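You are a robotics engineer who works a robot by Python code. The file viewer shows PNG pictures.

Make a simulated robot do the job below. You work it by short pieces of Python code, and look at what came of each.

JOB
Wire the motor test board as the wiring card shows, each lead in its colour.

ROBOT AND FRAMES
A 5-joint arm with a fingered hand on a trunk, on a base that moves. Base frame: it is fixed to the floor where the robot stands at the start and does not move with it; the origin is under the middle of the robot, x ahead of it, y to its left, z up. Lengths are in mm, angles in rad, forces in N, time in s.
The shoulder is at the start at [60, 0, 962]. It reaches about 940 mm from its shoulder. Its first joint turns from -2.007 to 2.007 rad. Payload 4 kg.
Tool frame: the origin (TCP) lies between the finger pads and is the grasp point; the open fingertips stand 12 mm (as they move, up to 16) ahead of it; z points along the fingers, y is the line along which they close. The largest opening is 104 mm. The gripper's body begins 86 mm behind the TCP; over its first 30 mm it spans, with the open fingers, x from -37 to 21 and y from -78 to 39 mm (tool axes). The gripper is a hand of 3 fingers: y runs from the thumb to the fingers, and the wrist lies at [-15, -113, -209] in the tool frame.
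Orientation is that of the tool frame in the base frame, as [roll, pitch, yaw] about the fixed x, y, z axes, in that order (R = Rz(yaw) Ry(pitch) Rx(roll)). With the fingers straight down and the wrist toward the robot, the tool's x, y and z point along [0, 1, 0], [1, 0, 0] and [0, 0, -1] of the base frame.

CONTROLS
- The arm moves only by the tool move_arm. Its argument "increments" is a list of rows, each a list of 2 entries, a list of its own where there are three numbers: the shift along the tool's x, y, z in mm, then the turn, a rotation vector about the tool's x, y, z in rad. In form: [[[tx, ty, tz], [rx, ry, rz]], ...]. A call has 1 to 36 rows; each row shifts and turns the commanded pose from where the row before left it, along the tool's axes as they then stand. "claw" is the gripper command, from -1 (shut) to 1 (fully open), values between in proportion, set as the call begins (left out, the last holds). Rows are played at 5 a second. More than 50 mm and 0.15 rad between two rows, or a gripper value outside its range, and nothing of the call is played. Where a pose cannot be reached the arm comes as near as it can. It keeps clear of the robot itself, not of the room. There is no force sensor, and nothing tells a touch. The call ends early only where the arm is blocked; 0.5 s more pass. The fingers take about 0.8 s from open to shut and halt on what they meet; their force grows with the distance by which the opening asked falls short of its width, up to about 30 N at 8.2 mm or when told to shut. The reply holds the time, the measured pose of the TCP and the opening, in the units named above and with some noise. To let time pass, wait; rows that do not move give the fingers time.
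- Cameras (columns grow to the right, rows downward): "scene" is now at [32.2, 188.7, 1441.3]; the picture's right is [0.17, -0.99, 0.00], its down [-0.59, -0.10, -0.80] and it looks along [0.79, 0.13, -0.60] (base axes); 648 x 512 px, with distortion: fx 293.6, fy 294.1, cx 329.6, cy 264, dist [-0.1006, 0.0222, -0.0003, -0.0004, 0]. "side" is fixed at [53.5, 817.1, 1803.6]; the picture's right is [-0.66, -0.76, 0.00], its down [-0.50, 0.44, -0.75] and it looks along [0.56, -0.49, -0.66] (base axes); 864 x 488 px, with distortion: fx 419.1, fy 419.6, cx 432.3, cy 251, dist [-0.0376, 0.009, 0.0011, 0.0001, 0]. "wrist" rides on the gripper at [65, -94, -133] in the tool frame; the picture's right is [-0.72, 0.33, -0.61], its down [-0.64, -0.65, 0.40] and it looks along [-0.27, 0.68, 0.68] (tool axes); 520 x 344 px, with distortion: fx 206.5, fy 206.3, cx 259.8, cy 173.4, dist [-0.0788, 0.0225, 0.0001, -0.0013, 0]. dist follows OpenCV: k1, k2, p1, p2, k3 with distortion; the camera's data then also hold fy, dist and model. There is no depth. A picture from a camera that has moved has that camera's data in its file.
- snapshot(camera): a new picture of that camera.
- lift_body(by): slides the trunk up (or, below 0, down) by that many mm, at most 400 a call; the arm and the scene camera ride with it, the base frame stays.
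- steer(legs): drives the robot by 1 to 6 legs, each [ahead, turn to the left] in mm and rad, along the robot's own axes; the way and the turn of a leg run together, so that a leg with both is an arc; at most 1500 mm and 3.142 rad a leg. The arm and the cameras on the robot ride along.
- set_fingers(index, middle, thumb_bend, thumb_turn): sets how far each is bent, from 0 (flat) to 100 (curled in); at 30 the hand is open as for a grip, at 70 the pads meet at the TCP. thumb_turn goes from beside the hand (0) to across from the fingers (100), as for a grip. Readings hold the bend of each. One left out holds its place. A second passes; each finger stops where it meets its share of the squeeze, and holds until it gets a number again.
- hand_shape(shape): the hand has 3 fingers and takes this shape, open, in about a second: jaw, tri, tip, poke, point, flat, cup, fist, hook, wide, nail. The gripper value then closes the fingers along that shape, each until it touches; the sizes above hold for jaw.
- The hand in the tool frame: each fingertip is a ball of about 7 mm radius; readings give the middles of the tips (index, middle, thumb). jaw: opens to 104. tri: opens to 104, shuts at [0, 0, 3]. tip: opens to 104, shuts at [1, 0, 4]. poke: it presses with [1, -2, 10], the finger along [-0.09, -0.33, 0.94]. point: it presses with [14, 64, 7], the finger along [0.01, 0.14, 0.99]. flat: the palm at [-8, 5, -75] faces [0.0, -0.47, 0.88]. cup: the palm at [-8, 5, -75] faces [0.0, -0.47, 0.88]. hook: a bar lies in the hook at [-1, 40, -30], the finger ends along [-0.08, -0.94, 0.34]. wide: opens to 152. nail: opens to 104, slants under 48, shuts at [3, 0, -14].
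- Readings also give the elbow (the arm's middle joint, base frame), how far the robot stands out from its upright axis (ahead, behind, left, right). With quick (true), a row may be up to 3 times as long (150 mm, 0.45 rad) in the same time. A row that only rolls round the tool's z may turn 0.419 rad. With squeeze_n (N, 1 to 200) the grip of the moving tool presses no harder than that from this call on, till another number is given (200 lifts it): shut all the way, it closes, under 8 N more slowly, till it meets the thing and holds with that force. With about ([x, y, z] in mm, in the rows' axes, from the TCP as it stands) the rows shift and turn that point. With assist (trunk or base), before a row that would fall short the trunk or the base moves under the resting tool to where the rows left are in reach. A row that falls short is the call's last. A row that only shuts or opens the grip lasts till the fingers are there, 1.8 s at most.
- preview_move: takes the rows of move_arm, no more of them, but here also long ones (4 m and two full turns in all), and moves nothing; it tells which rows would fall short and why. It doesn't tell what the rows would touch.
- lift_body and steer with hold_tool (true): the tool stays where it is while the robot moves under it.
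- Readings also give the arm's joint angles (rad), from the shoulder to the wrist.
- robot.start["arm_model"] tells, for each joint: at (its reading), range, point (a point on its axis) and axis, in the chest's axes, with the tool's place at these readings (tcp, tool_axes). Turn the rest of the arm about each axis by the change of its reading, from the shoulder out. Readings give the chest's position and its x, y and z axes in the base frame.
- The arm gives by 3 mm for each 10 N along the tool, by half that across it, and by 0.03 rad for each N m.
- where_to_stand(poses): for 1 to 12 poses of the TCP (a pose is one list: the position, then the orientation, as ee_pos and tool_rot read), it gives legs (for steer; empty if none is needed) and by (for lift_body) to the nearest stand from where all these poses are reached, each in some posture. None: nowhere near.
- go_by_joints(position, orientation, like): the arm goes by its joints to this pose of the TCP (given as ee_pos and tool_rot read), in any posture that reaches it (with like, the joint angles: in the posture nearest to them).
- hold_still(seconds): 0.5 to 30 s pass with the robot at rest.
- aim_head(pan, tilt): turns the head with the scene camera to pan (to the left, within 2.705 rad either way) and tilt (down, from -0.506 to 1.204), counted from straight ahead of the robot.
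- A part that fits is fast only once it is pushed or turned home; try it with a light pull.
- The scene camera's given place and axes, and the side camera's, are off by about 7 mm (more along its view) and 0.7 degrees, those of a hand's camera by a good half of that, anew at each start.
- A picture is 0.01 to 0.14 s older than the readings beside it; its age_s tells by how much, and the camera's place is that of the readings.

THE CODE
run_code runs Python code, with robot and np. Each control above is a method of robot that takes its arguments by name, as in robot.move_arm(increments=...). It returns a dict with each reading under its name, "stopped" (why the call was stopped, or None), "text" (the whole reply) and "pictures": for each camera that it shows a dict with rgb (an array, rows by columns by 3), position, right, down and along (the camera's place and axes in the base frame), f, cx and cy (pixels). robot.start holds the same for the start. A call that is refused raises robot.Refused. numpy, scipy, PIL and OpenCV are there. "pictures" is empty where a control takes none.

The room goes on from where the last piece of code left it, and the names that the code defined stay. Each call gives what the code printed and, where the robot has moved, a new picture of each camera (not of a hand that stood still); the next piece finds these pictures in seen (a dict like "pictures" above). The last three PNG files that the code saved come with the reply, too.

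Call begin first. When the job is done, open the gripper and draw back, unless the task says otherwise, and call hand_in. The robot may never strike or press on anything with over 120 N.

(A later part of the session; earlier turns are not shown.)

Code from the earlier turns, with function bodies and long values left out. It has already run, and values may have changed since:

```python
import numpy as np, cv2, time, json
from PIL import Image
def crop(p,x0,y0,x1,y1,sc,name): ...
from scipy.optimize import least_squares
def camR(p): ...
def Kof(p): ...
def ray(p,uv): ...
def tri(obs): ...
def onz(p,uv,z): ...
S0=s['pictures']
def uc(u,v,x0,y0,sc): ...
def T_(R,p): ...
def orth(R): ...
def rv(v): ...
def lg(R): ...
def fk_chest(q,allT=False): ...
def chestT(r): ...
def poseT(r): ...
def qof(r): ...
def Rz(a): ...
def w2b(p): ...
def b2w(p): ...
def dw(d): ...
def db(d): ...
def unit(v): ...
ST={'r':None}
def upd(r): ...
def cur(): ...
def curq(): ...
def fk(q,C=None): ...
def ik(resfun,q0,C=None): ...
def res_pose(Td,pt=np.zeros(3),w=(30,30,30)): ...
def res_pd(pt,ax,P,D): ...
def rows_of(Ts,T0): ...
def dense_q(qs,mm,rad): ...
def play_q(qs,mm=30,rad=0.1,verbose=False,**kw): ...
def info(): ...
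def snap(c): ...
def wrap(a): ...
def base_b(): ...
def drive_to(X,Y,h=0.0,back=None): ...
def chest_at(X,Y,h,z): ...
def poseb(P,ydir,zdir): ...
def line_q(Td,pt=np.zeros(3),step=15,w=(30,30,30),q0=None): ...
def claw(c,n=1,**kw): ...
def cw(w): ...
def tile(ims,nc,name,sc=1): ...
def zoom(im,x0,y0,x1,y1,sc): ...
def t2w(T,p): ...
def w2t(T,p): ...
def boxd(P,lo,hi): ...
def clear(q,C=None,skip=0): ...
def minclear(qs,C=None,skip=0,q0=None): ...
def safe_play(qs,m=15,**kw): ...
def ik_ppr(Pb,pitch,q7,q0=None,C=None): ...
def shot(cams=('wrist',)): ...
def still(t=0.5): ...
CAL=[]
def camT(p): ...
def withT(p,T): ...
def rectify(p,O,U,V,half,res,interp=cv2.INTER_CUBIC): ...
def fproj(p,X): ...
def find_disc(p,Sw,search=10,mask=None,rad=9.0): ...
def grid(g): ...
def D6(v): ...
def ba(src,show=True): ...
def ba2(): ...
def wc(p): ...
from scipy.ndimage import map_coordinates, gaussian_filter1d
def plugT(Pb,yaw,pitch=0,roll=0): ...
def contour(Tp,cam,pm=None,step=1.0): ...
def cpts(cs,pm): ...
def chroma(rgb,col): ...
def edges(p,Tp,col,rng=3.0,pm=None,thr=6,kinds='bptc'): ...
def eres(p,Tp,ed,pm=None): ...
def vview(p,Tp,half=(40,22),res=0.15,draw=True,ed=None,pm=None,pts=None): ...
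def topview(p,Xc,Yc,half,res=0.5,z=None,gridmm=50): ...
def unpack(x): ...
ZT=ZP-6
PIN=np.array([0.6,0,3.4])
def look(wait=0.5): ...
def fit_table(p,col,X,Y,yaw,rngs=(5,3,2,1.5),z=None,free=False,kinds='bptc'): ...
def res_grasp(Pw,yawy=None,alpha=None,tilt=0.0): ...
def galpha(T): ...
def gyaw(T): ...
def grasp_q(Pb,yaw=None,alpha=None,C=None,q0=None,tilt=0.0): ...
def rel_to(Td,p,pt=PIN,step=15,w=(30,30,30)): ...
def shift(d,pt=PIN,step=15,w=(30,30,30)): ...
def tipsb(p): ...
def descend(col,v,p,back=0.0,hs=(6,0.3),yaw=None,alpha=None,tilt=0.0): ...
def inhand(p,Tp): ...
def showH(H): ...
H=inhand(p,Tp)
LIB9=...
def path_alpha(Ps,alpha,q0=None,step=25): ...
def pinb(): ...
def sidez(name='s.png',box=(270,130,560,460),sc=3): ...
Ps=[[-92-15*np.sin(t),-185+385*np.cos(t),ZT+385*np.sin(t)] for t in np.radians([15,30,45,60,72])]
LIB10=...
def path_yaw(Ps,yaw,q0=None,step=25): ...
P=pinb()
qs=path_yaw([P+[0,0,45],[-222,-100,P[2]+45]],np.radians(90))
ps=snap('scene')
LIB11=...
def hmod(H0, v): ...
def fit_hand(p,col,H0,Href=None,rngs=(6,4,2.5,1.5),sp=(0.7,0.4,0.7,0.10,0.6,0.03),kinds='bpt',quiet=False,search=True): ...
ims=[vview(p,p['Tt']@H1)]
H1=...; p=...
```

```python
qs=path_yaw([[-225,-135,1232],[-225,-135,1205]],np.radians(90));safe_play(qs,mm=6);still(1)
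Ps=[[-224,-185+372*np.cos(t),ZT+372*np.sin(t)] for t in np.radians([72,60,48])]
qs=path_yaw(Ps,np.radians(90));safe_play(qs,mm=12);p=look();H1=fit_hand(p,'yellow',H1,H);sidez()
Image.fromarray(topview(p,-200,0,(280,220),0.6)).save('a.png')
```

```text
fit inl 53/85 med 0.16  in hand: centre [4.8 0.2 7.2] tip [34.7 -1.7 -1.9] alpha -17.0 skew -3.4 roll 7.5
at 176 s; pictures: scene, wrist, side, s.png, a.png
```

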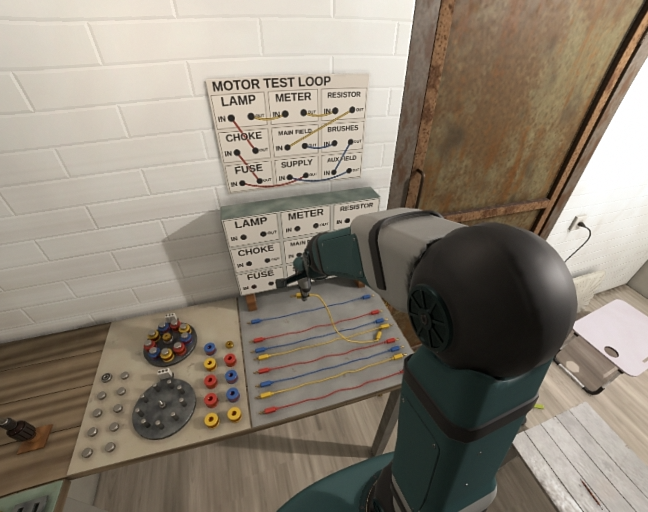

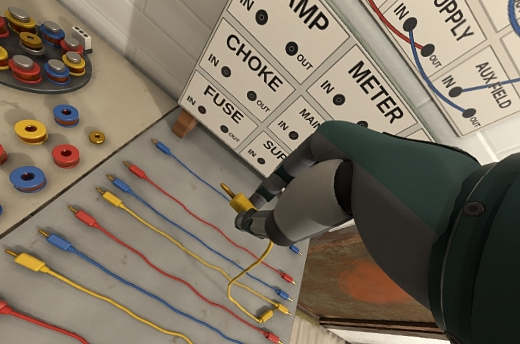

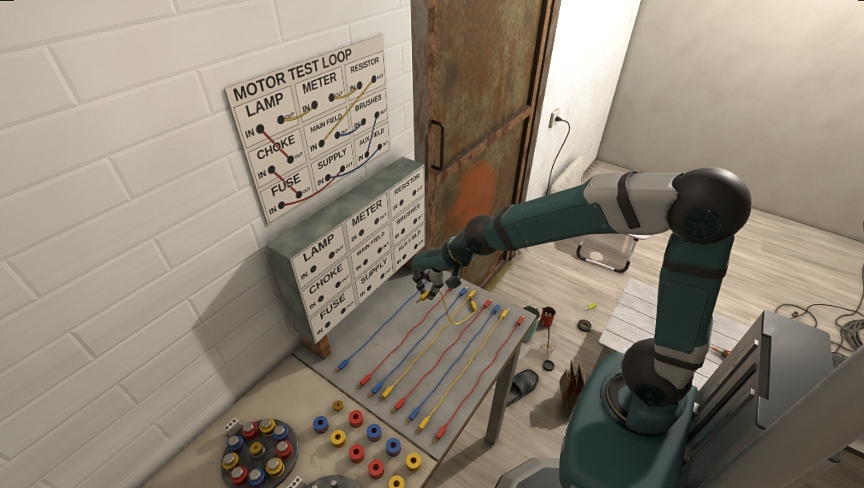

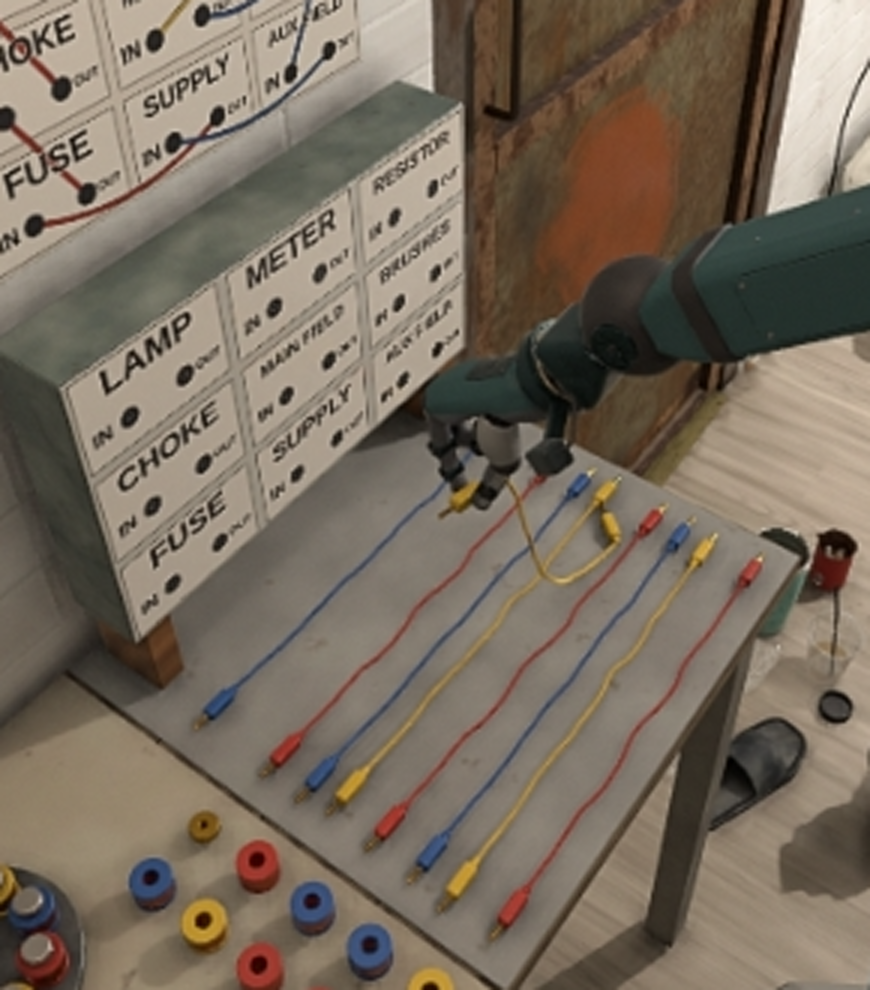

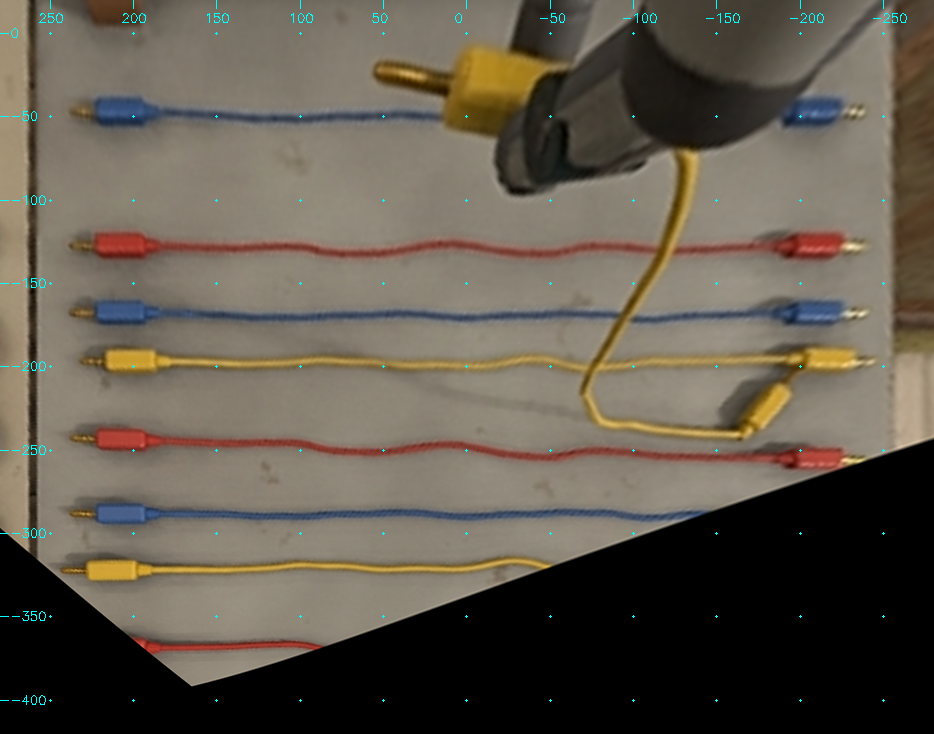

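```python
Ps=[[-223,-168+388*np.cos(t),ZT+380*np.sin(t)] for t in np.radians([40,30,20,12,6])]
qs=path_yaw(Ps,np.radians(90));safe_play(qs,mm=12);p=look();H1=fit_hand(p,'yellow',H1,H);print(pinb(),galpha(cur()));ims=[vview(p,p['Tt']@H1)]
for h in (22,16,12):
    qs=path_yaw([[-222,216,ZT+h]],np.radians(90));play_q(rel_to(fk(qs[-1]),p),mm=5);p=look();H1=fit_hand(p,'yellow',H1,H);print(w2b(t2w(p['Tt'],PIN))-[0,0,ZT],galpha(cur()));ims.append(vview(p,p['Tt']@H1))
tile(ims,2,'a.png');sidez()
```

```text
fit inl 61/91 med 0.11  in hand: centre [ 3.  -0.1  7.9] tip [34.2 -2.4  6.2] alpha -3.1 skew -4.3 roll 8.8
[-227.39   217.619  860.766] 14.782313596753689
  fit inl 67/91 med 0.12  in hand: centre [ 3.3 -0.1  7.9] tip [34.4 -2.3  5.8] alpha -3.8 skew -4.0 roll 8.6
[-221.634  214.766   22.463] 14.839756491487547
  fit inl 67/91 med 0.10  in hand: centre [3.2 0.  7.8] tip [34.4 -2.1  6.3] alpha -2.8 skew -3.9 roll 7.9
[-222.901  217.232   15.924] 15.068941704677108
  fit inl 71/94 med 0.10  in hand: centre [2.6 0.1 7.9] tip [33.7 -2.3  9.1] alpha 2.3 skew -4.4 roll 7.1
[-221.304  215.435   12.711] 15.126311510201285
at 189 s; pictures: scene, wrist, side, a.png, s.png
```

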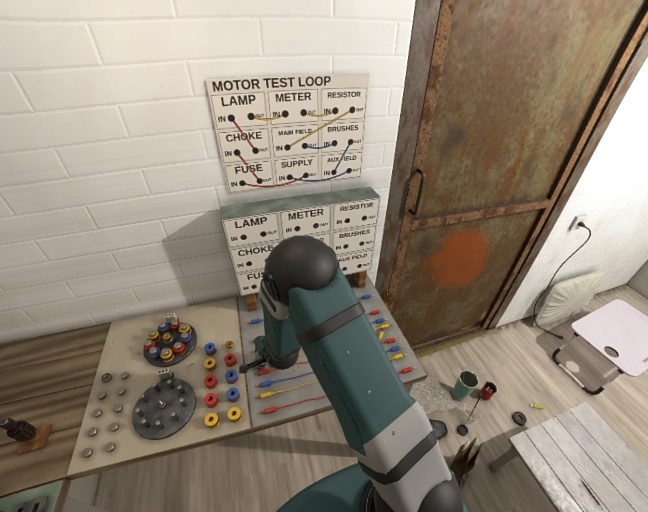

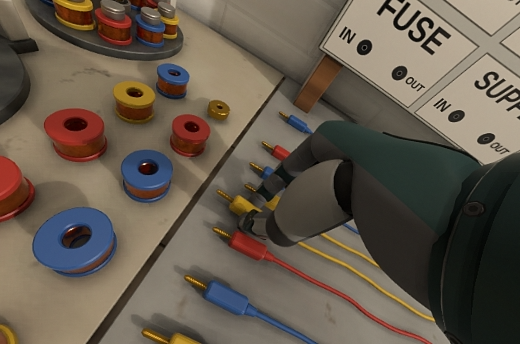

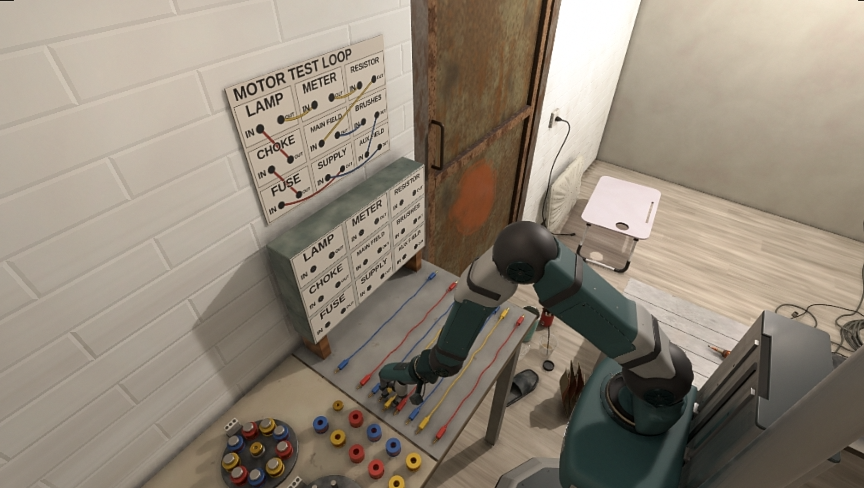

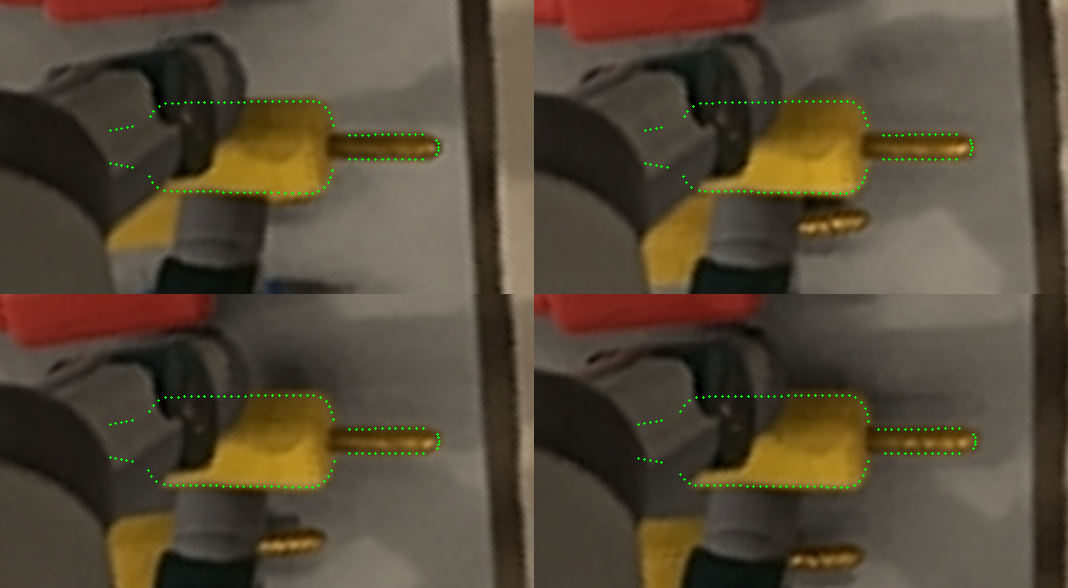

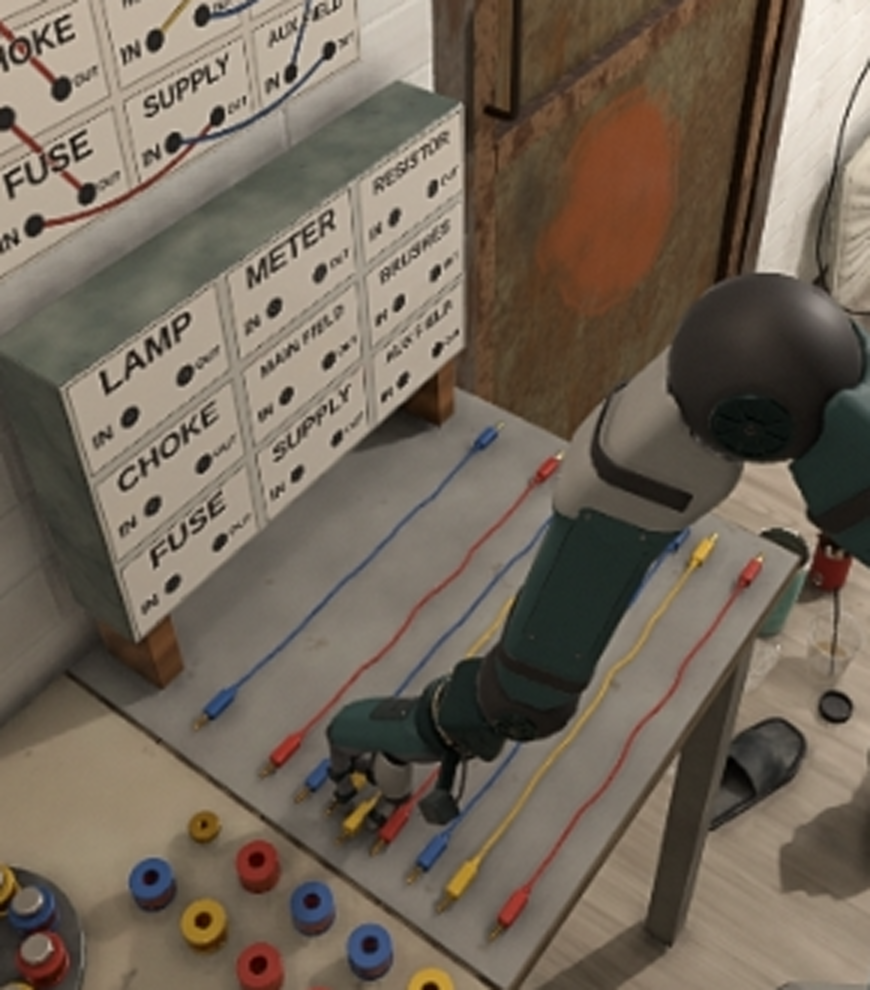

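```python
play_q(shift([0,0,-2]),mm=5);claw(cw(19),n=3);still()
play_q(shift([0,0,40]),mm=10);claw(cw(24))
qs=path_alpha([[-92,120,ZT+50],[-92,120,ZT+20]],np.radians(30));safe_play(qs,m=5,mm=20);p=look()
for i in range(9):
    T0=p['Tt'];upd(robot.move_arm(increments=[[(T0[:3,:3].T@dw([0,0,-1.7])).tolist(),[0,0,0]]]));p=look()
    print(round(w2b(t2w(p['Tt'],PIN))[2]-ZT,1),round(pinb()[2]-ZT,1),round(w2b(t2w(fk(curq()),PIN))[2]-ZT,1),p['r']['fingertips'][0],p['r']['fingertips'][2])
play_q(shift([0,0,40]),mm=10)
```

```text
18.7 18.6 18.5 [0.3, 19.1, 3.8] [0.4, -19.8, 3.4]
15.7 15.7 17.4 [0.3, 19.1, 3.8] [0.4, -19.8, 3.4]
14.1 14.2 15.4 [0.3, 19.1, 3.8] [0.4, -19.8, 3.4]
12.4 12.5 12.7 [0.3, 19.1, 3.8] [0.4, -19.8, 3.4]
11.2 11.0 11.2 [0.3, 19.1, 3.8] [0.4, -19.8, 3.4]
11.4 11.4 11.6 [0.3, 19.1, 3.8] [0.2, -18.7, 3.1]
11.1 11.0 11.1 [0.3, 19.1, 3.8] [-0.2, -19.9, 3.6]
10.2 10.0 11.2 [0.5, 17.0, 3.0] [0.9, -18.6, 2.9]
11.1 10.9 12.0 [0.2, 17.6, 3.9] [0.8, -18.8, 2.8]
at 210 s; pictures: scene, wrist, side
```

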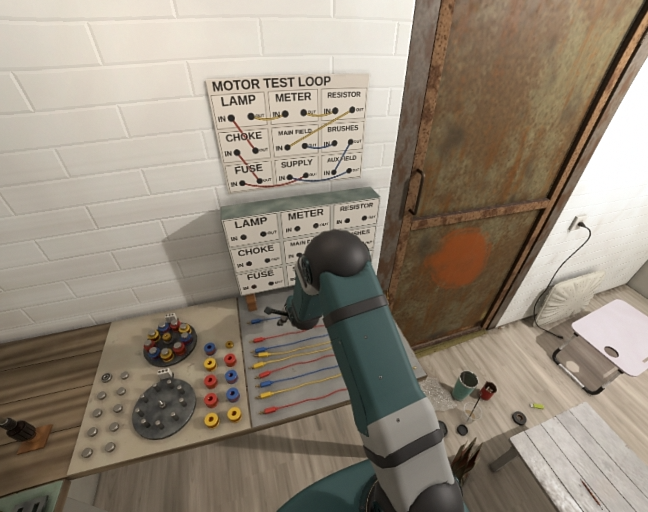

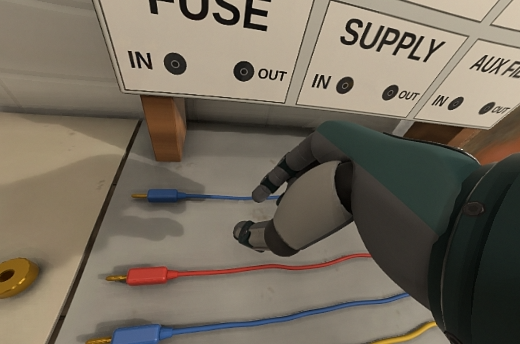

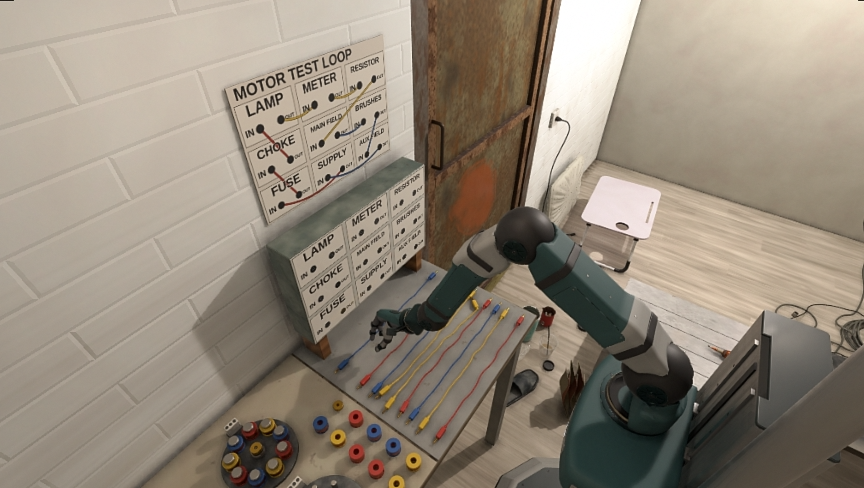

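```python
def head_cam(): 
    p=snap('scene');return p
ph=head_cam();print(w2b(ph['position']),ph['position']-chestT(ST['r'])[:3,3])
def aim_at(Pw):
    C=chestT(ST['r']);ph=snap('scene');d=C[:3,:3].T@(np.asarray(Pw)-ph['position'])
    return upd(robot.aim_head(pan=float(np.arctan2(d[1],d[0])),tilt=float(np.clip(np.arctan2(-d[2],np.hypot(d[0],d[1])),-0.5,1.2))))
safe_play(path_alpha([[-250,120,1050]],np.radians(20)))
for P,pi,q7 in [([-430,260,1520],0.9,1.2),([-430,260,1520],0.3,1.2),([-430,260,1520],1.2,0.9)]:
    q,e=ik_ppr(P,pi,q7);T=fk(q);print(q,e,w2t(T,ph['position']))
```

```text
[-740.052  162.479 1634.   ] [-15.7 143.  473.5]
[-0.575 -0.304  1.333  1.468  1.196] 7.102113050746281 [-134.153 -294.333 -124.806]
[-0.588 -0.304  1.361  1.175  1.141] 97.25992485368477 [-104.479 -324.7   -170.309]
[-0.578 -0.053  0.984  1.84   0.9  ] 4.2510579408564016e-11 [-130.516 -316.89   -34.418]
at 212 s; pictures: scene, wrist, side
```

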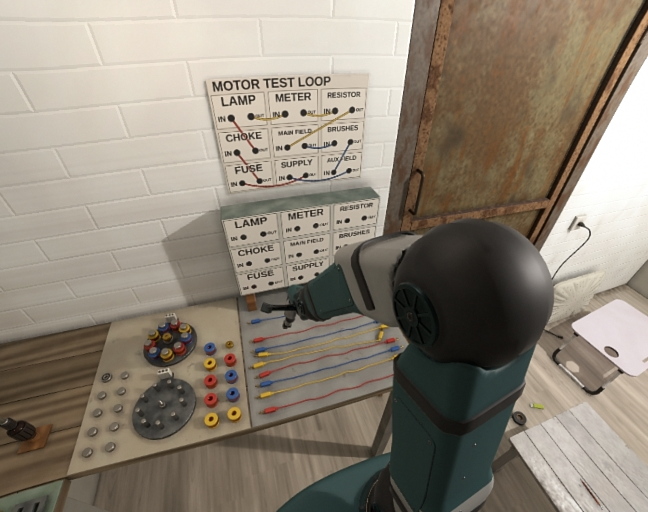

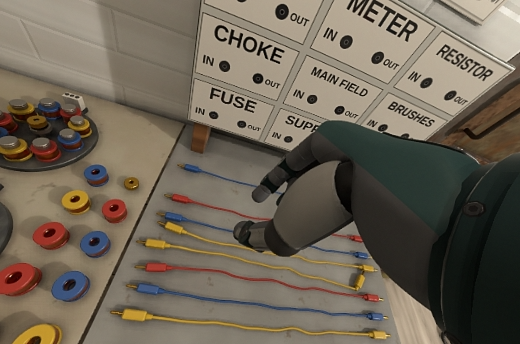

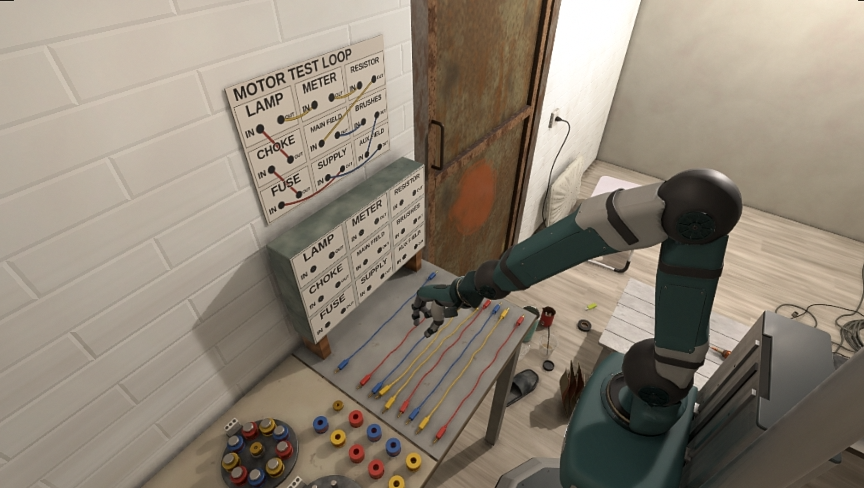

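```python
hp=ph['position'];best=[]
for sgn in (1,-1):
  for d in (240,300):
    for q0 in ([-0.5,-0.1,1.3,1.4,0.0],[-0.3,0.0,1.0,1.8,-1.5],[-0.3,0.0,1.0,1.8,1.5],[0,-0.2,1.3,0.5,0]):
        def f(T):
            Pb=w2b(T[:3,3]);return np.r_[w2t(T,hp)-[sgn*d,0,-30],max(0,-600-Pb[0])]
        q,e=ik(f,np.array(q0));print(sgn,d,q,round(e,1),w2b(fk(q)[:3,3]))
```

```text
1 240 [-0.824 -0.289  0.215  1.637 -0.992] 16.2 [-610.914   93.198 1817.35 ]
1 240 [-0.824 -0.289  0.215  1.637 -0.992] 16.2 [-610.914   93.204 1817.351]
1 240 [-0.824 -0.289  0.215  1.637 -0.992] 16.2 [-610.914   93.201 1817.351]
1 240 [-0.824 -0.289  0.215  1.637 -0.992] 16.2 [-610.914   93.202 1817.351]
1 300 [-0.966 -0.304  0.152  1.467 -1.132] 50.3 [-635.866   74.717 1872.363]
1 300 [-0.965 -0.304  0.152  1.467 -1.132] 50.3 [-635.866   74.713 1872.362]
1 300 [-0.965 -0.304  0.152  1.467 -1.132] 50.3 [-635.866   74.713 1872.362]
1 300 [-0.965 -0.304  0.152  1.467 -1.132] 50.3 [-635.866   74.71  1872.36 ]
-1 240 [-0.584 -0.261  0.215  1.876  2.178] 11.1 [-605.301  115.271 1821.769]
-1 240 [-1.005 -0.304  0.671  1.997 -2.992] 182.5 [-574.44   198.039 1695.066]
-1 240 [-0.584 -0.261  0.215  1.876  2.178] 11.1 [-605.301  115.271 1821.769]
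-1 240 [-0.584 -0.261  0.215  1.876  2.178] 11.1 [-605.301  115.273 1821.769]
-1 300 [-0.622 -0.287  0.215  1.682  2.098] 52.2 [-624.049  110.12  1869.194]
-1 300 [-0.879 -0.304  0.63   1.997 -2.992] 228.8 [-558.492  174.229 1706.508]
-1 300 [-0.622 -0.287  0.215  1.682  2.098] 52.2 [-624.052  110.121 1869.196]
-1 300 [-0.622 -0.287  0.215  1.682  2.098] 52.2 [-624.049  110.121 1869.193]
at 212 s; pictures: none, as the robot has not moved
```

```python
sp_=S0['side'];print(w2b(sp_['position']),db(sp_['along']))
Pw=sp_['position']+330*sp_['along']+20*sp_['down']
def f(T): return np.r_[T[:3,3]-Pw,200*(T[:3,0]+sp_['along'])]
q,e=ik(f,np.array([-0.9,0.2,1.0,0.8,0.7]));print(q,e,w2b(fk(q)[:3,3]),minclear([q]))
qmid=np.array([-0.3,-0.1,1.5,0.6,0.3]);print(w2b(fk(qmid)[:3,3]),minclear([qmid,q]))
safe_play([qmid,q]);ims=[]
for w in (24,11):
    claw(cw(w));still(1);ps=snap('side');u,v=fproj(ps,t2w(cur(),[0,-20,-60]))[0].astype(int)
    im,_=rectify(ps,t2w(cur(),[0,-25,-60]),cur()[:3,1],cur()[:3,2],(100,90),0.25);im=im.copy()
    for t in ST['r']['fingertips']: cv2.circle(im,(int((t[1]+125)/.25),int((t[2]+150)/.25)),28,(0,255,0),1)
    ims.append(im)
    pw=look(0);iw=zoom(pw,200,150,320,270,6)
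    for t in np.array(ST['r']['fingertips'])[[0,2]]:
        X=t2w(pw['Tt'],t);d=unit(X-pw['position']);a=unit(np.cross(d,[0,0,1]));b=np.cross(d,a)
        for uv in fproj(pw,[X+7*(a*np.cos(k)+b*np.sin(k)) for k in np.arange(0,6.28,.2)]): cv2.circle(iw,(int((uv[0]-200+.5)*6),int((uv[1]-150+.5)*6)),1,(0,255,0),-1)
    ims.append(iw)
tile(ims,2,'a.png')
```

```text
[-607.714  587.495 1803.6  ] [ 0.429 -0.612 -0.664]
[-0.913 -0.304  1.415  0.898  0.782] 13.779724232732661 [-472.787  403.714 1573.378] {'board': (188.4, 'i3'), 'wall': (273.4, 'i3'), 'table': (231.6, 'idx'), 'spools': (241.6, 'th'), 'feet': (270.9, 'idx')}
[-191.023  229.593 1474.485] {'board': (145.6, 'i2'), 'wall': (219.6, 'i3'), 'table': (233.7, 'th'), 'spools': (247.1, 'th'), 'feet': (268.9, 'idx')}
at 222 s; pictures: scene, wrist, side, a.png
```

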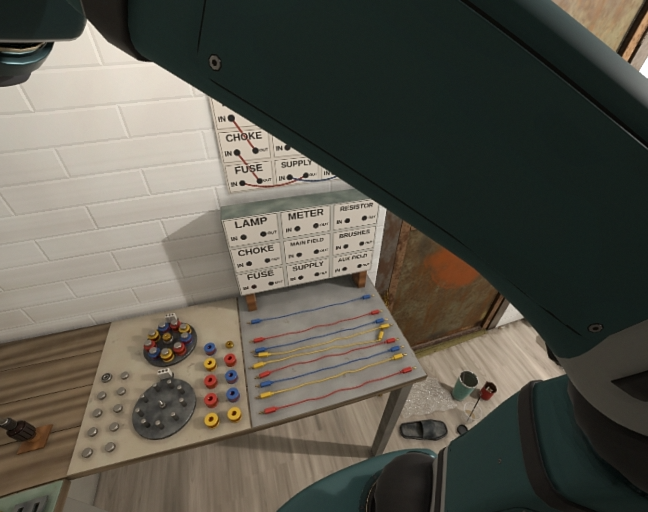

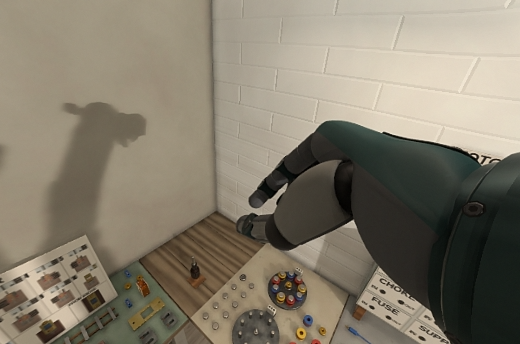

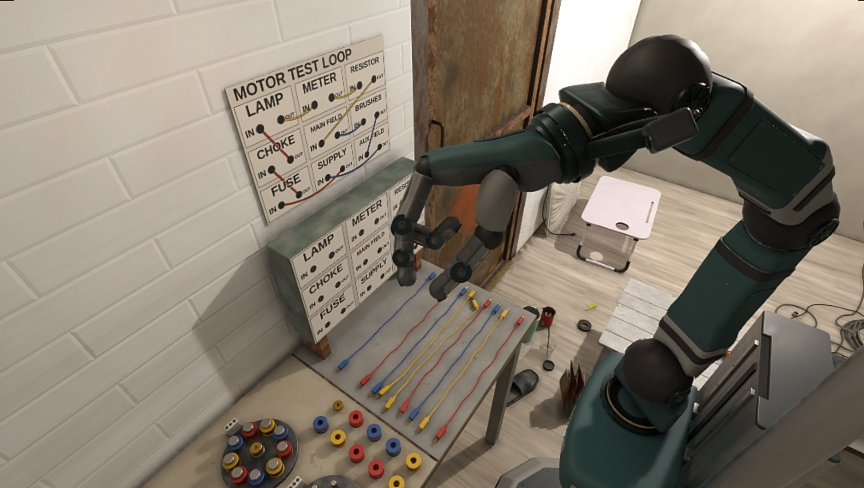

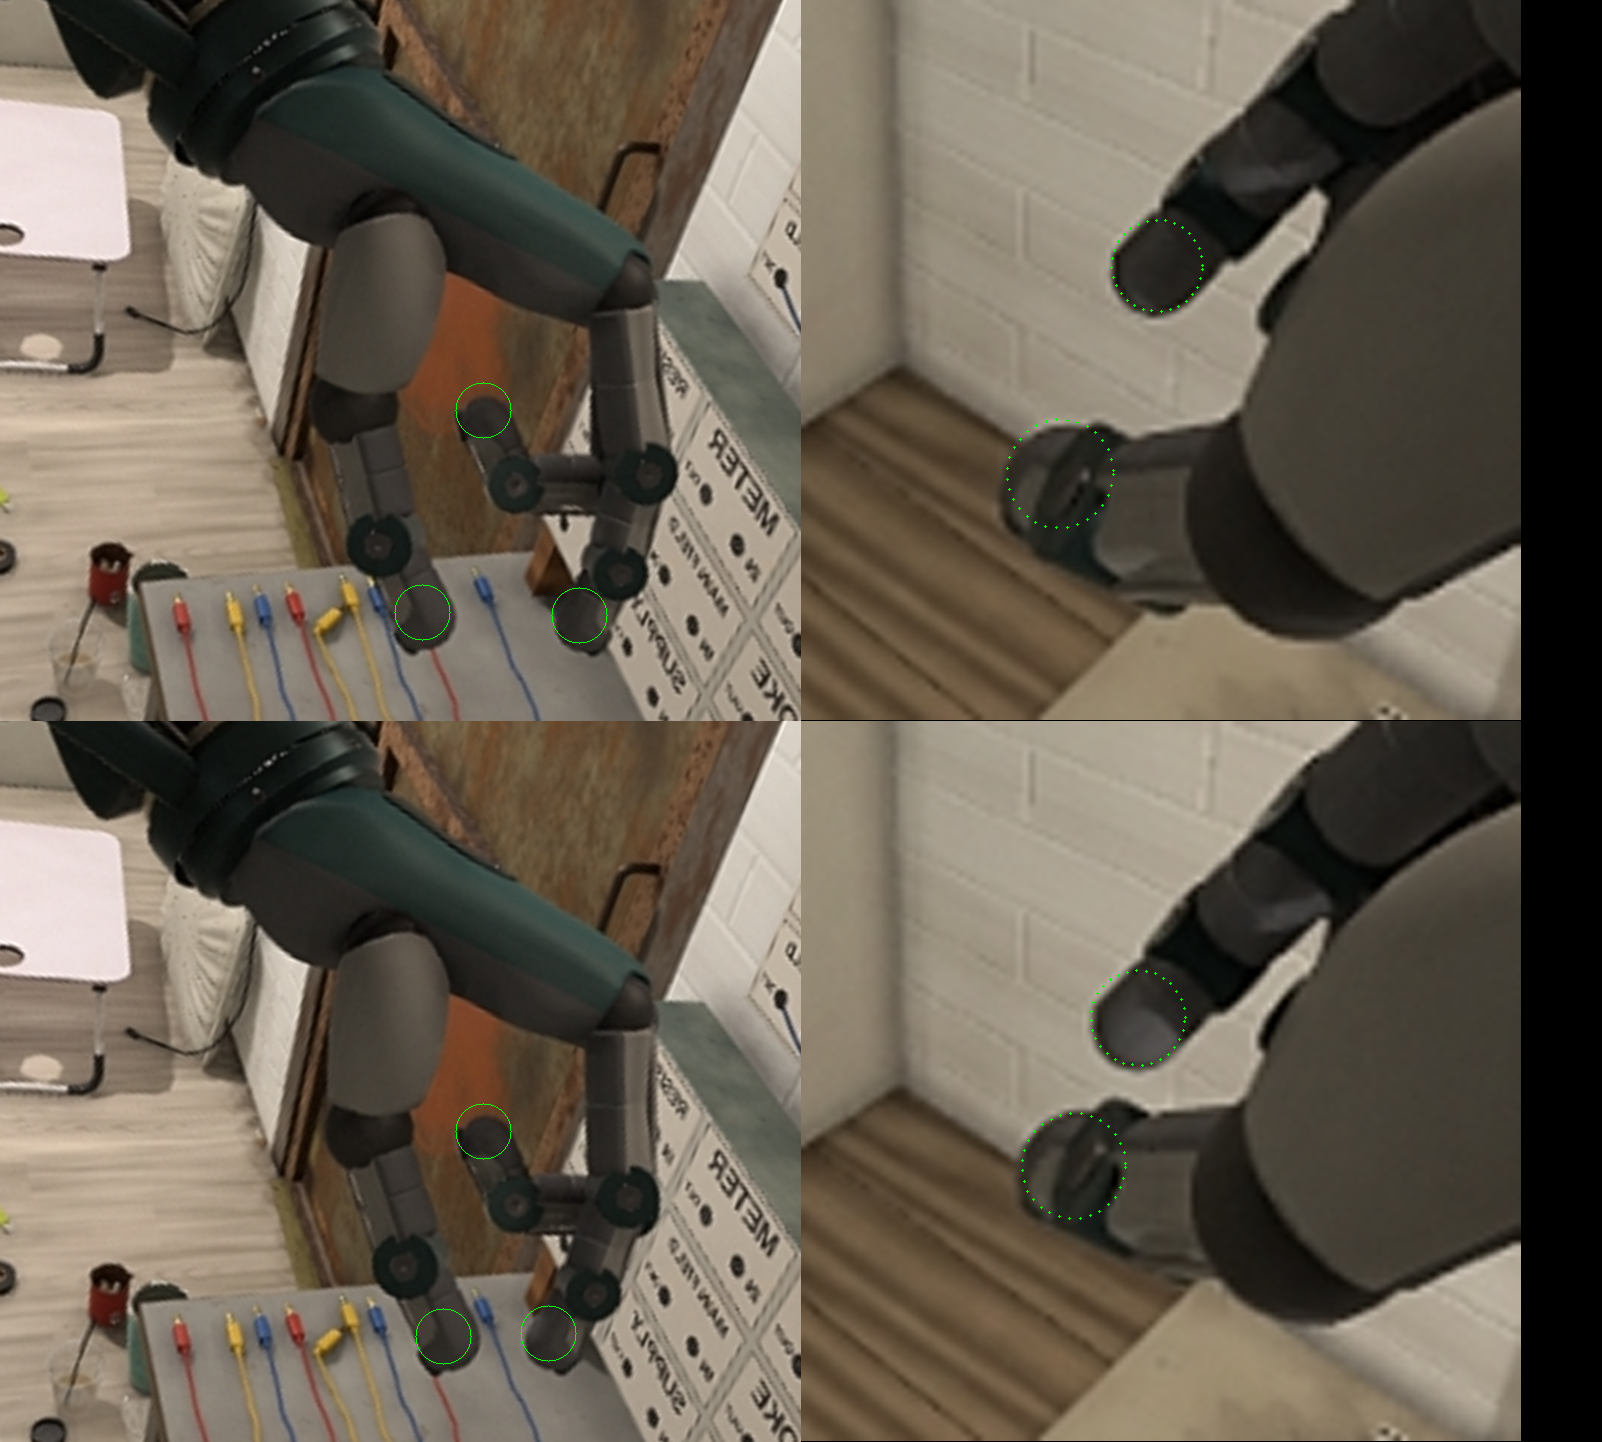

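```python
LIB12=r'''
HS=np.array([[0.6,13,3.6,8],[0.6,-14,3,8],[2,23,-7,8],[3,28,-19,8],[4,32,-31,9],[5,32,-55,9],[7,31,-79,11],[-10,31,-31,9],[-10,4,-29,8],[-13,31,-55,9],[-16,31,-79,11],[-5,5,-95,22],[-8,-25,-110,28],[-10,-50,-128,32],[0,-24,-13,9],[0,-31,-31,9],[-1,-37,-48,12],[-3,-30,-75,20],[-15,-71,-153,40],[-15,-113,-209,50],[68,-104,-142,24],[35,-95,-155,18]],float)
HN=['idx','th','dip','i2','pip','i3','mcp','mpip','mdip','m3','mmcp','palm','palm2','palm3','tip_','t2','tmcp','t4','roll','wrist','cam','camarm']
TCON=10.8
'''
exec(LIB12)
safe_play([qmid]);
q=curq();QS=[]
for P,pi,q7 in [([-110,-60,1170],0.3,0.3),([-90,-190,1150],0.3,0.3),([-80,-290,1130],0.3,0.4),([-80,-290,1020],0.3,0.4),([-80,-200,980],0.25,0.3),([-80,-70,970],0.25,0.3),([-80,70,970],0.25,0.3),([-80,70,1130],0.25,0.3)]:
    q2,e=ik_ppr(P,pi,q7,q);print(P,q2,round(e,2),minclear([q2],q0=q));q=q2;QS.append(q2)
for q in QS:
    safe_play([q]);still();CAL.append(shot(('wrist',)))
tile([c['wrist']['rgb'] for c in CAL[8:]],3,'a.png')
```

```text
[-110, -60, 1170] [ 0.223  0.181  2.161 -0.471  0.3  ] 0.0 {'board': (69.4, 'idx'), 'wall': (147.3, 'dip'), 'table': (329.3, 'th'), 'spools': (431.6, 'cam'), 'feet': (296.7, 'th')}
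[-90, -190, 1150] [ 0.416  0.34   2.003 -0.472  0.3  ] 0.0 {'board': (70.3, 'dip'), 'wall': (155.3, 'dip'), 'table': (309.3, 'th'), 'spools': (437.6, 'cam'), 'feet': (235.5, 'th')}
[-80, -290, 1130] [ 0.549  0.492  1.839 -0.46   0.4  ] 0.0 {'board': (64.2, 'idx'), 'wall': (147.3, 'idx'), 'table': (290.2, 'th'), 'spools': (491.6, 'cam'), 'feet': (218.4, 'th')}
[-80, -290, 1020] [ 0.549  0.717  1.848 -0.694  0.4  ] 0.0 {'board': (79.1, 'idx'), 'wall': (144.6, 'idx'), 'table': (180.4, 'th'), 'spools': (480.8, 'cam'), 'feet': (126.7, 'th')}
[-80, -200, 980] [ 0.424  0.77   1.968 -0.918  0.3  ] 0.0 {'board': (59.4, 'idx'), 'wall': (144.3, 'idx'), 'table': (138.8, 'th'), 'spools': (385.3, 'cam'), 'feet': (87.1, 'idx')}
[-80, -70, 970] [ 0.23   0.754  2.073 -1.007  0.3  ] 0.0 {'board': (56.8, 'dip'), 'wall': (141.8, 'dip'), 'table': (128.8, 'th'), 'spools': (290.4, 'cam'), 'feet': (85.0, 'idx')}
[-80, 70, 970] [ 0.005  0.748  2.09  -1.018  0.3  ] 0.0 {'board': (55.0, 'dip'), 'wall': (140.0, 'dip'), 'table': (128.8, 'th'), 'spools': (208.9, 'cam'), 'feet': (145.3, 'idx')}
[-80, 70, 1130] [ 0.005  0.337  2.124 -0.64   0.3  ] 0.0 {'board': (50.5, 'dip'), 'wall': (135.5, 'dip'), 'table': (146.6, 'th'), 'spools': (221.9, 'cam'), 'feet': (150.2, 'th')}
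at 245 s; pictures: scene, wrist, side, a.png
```

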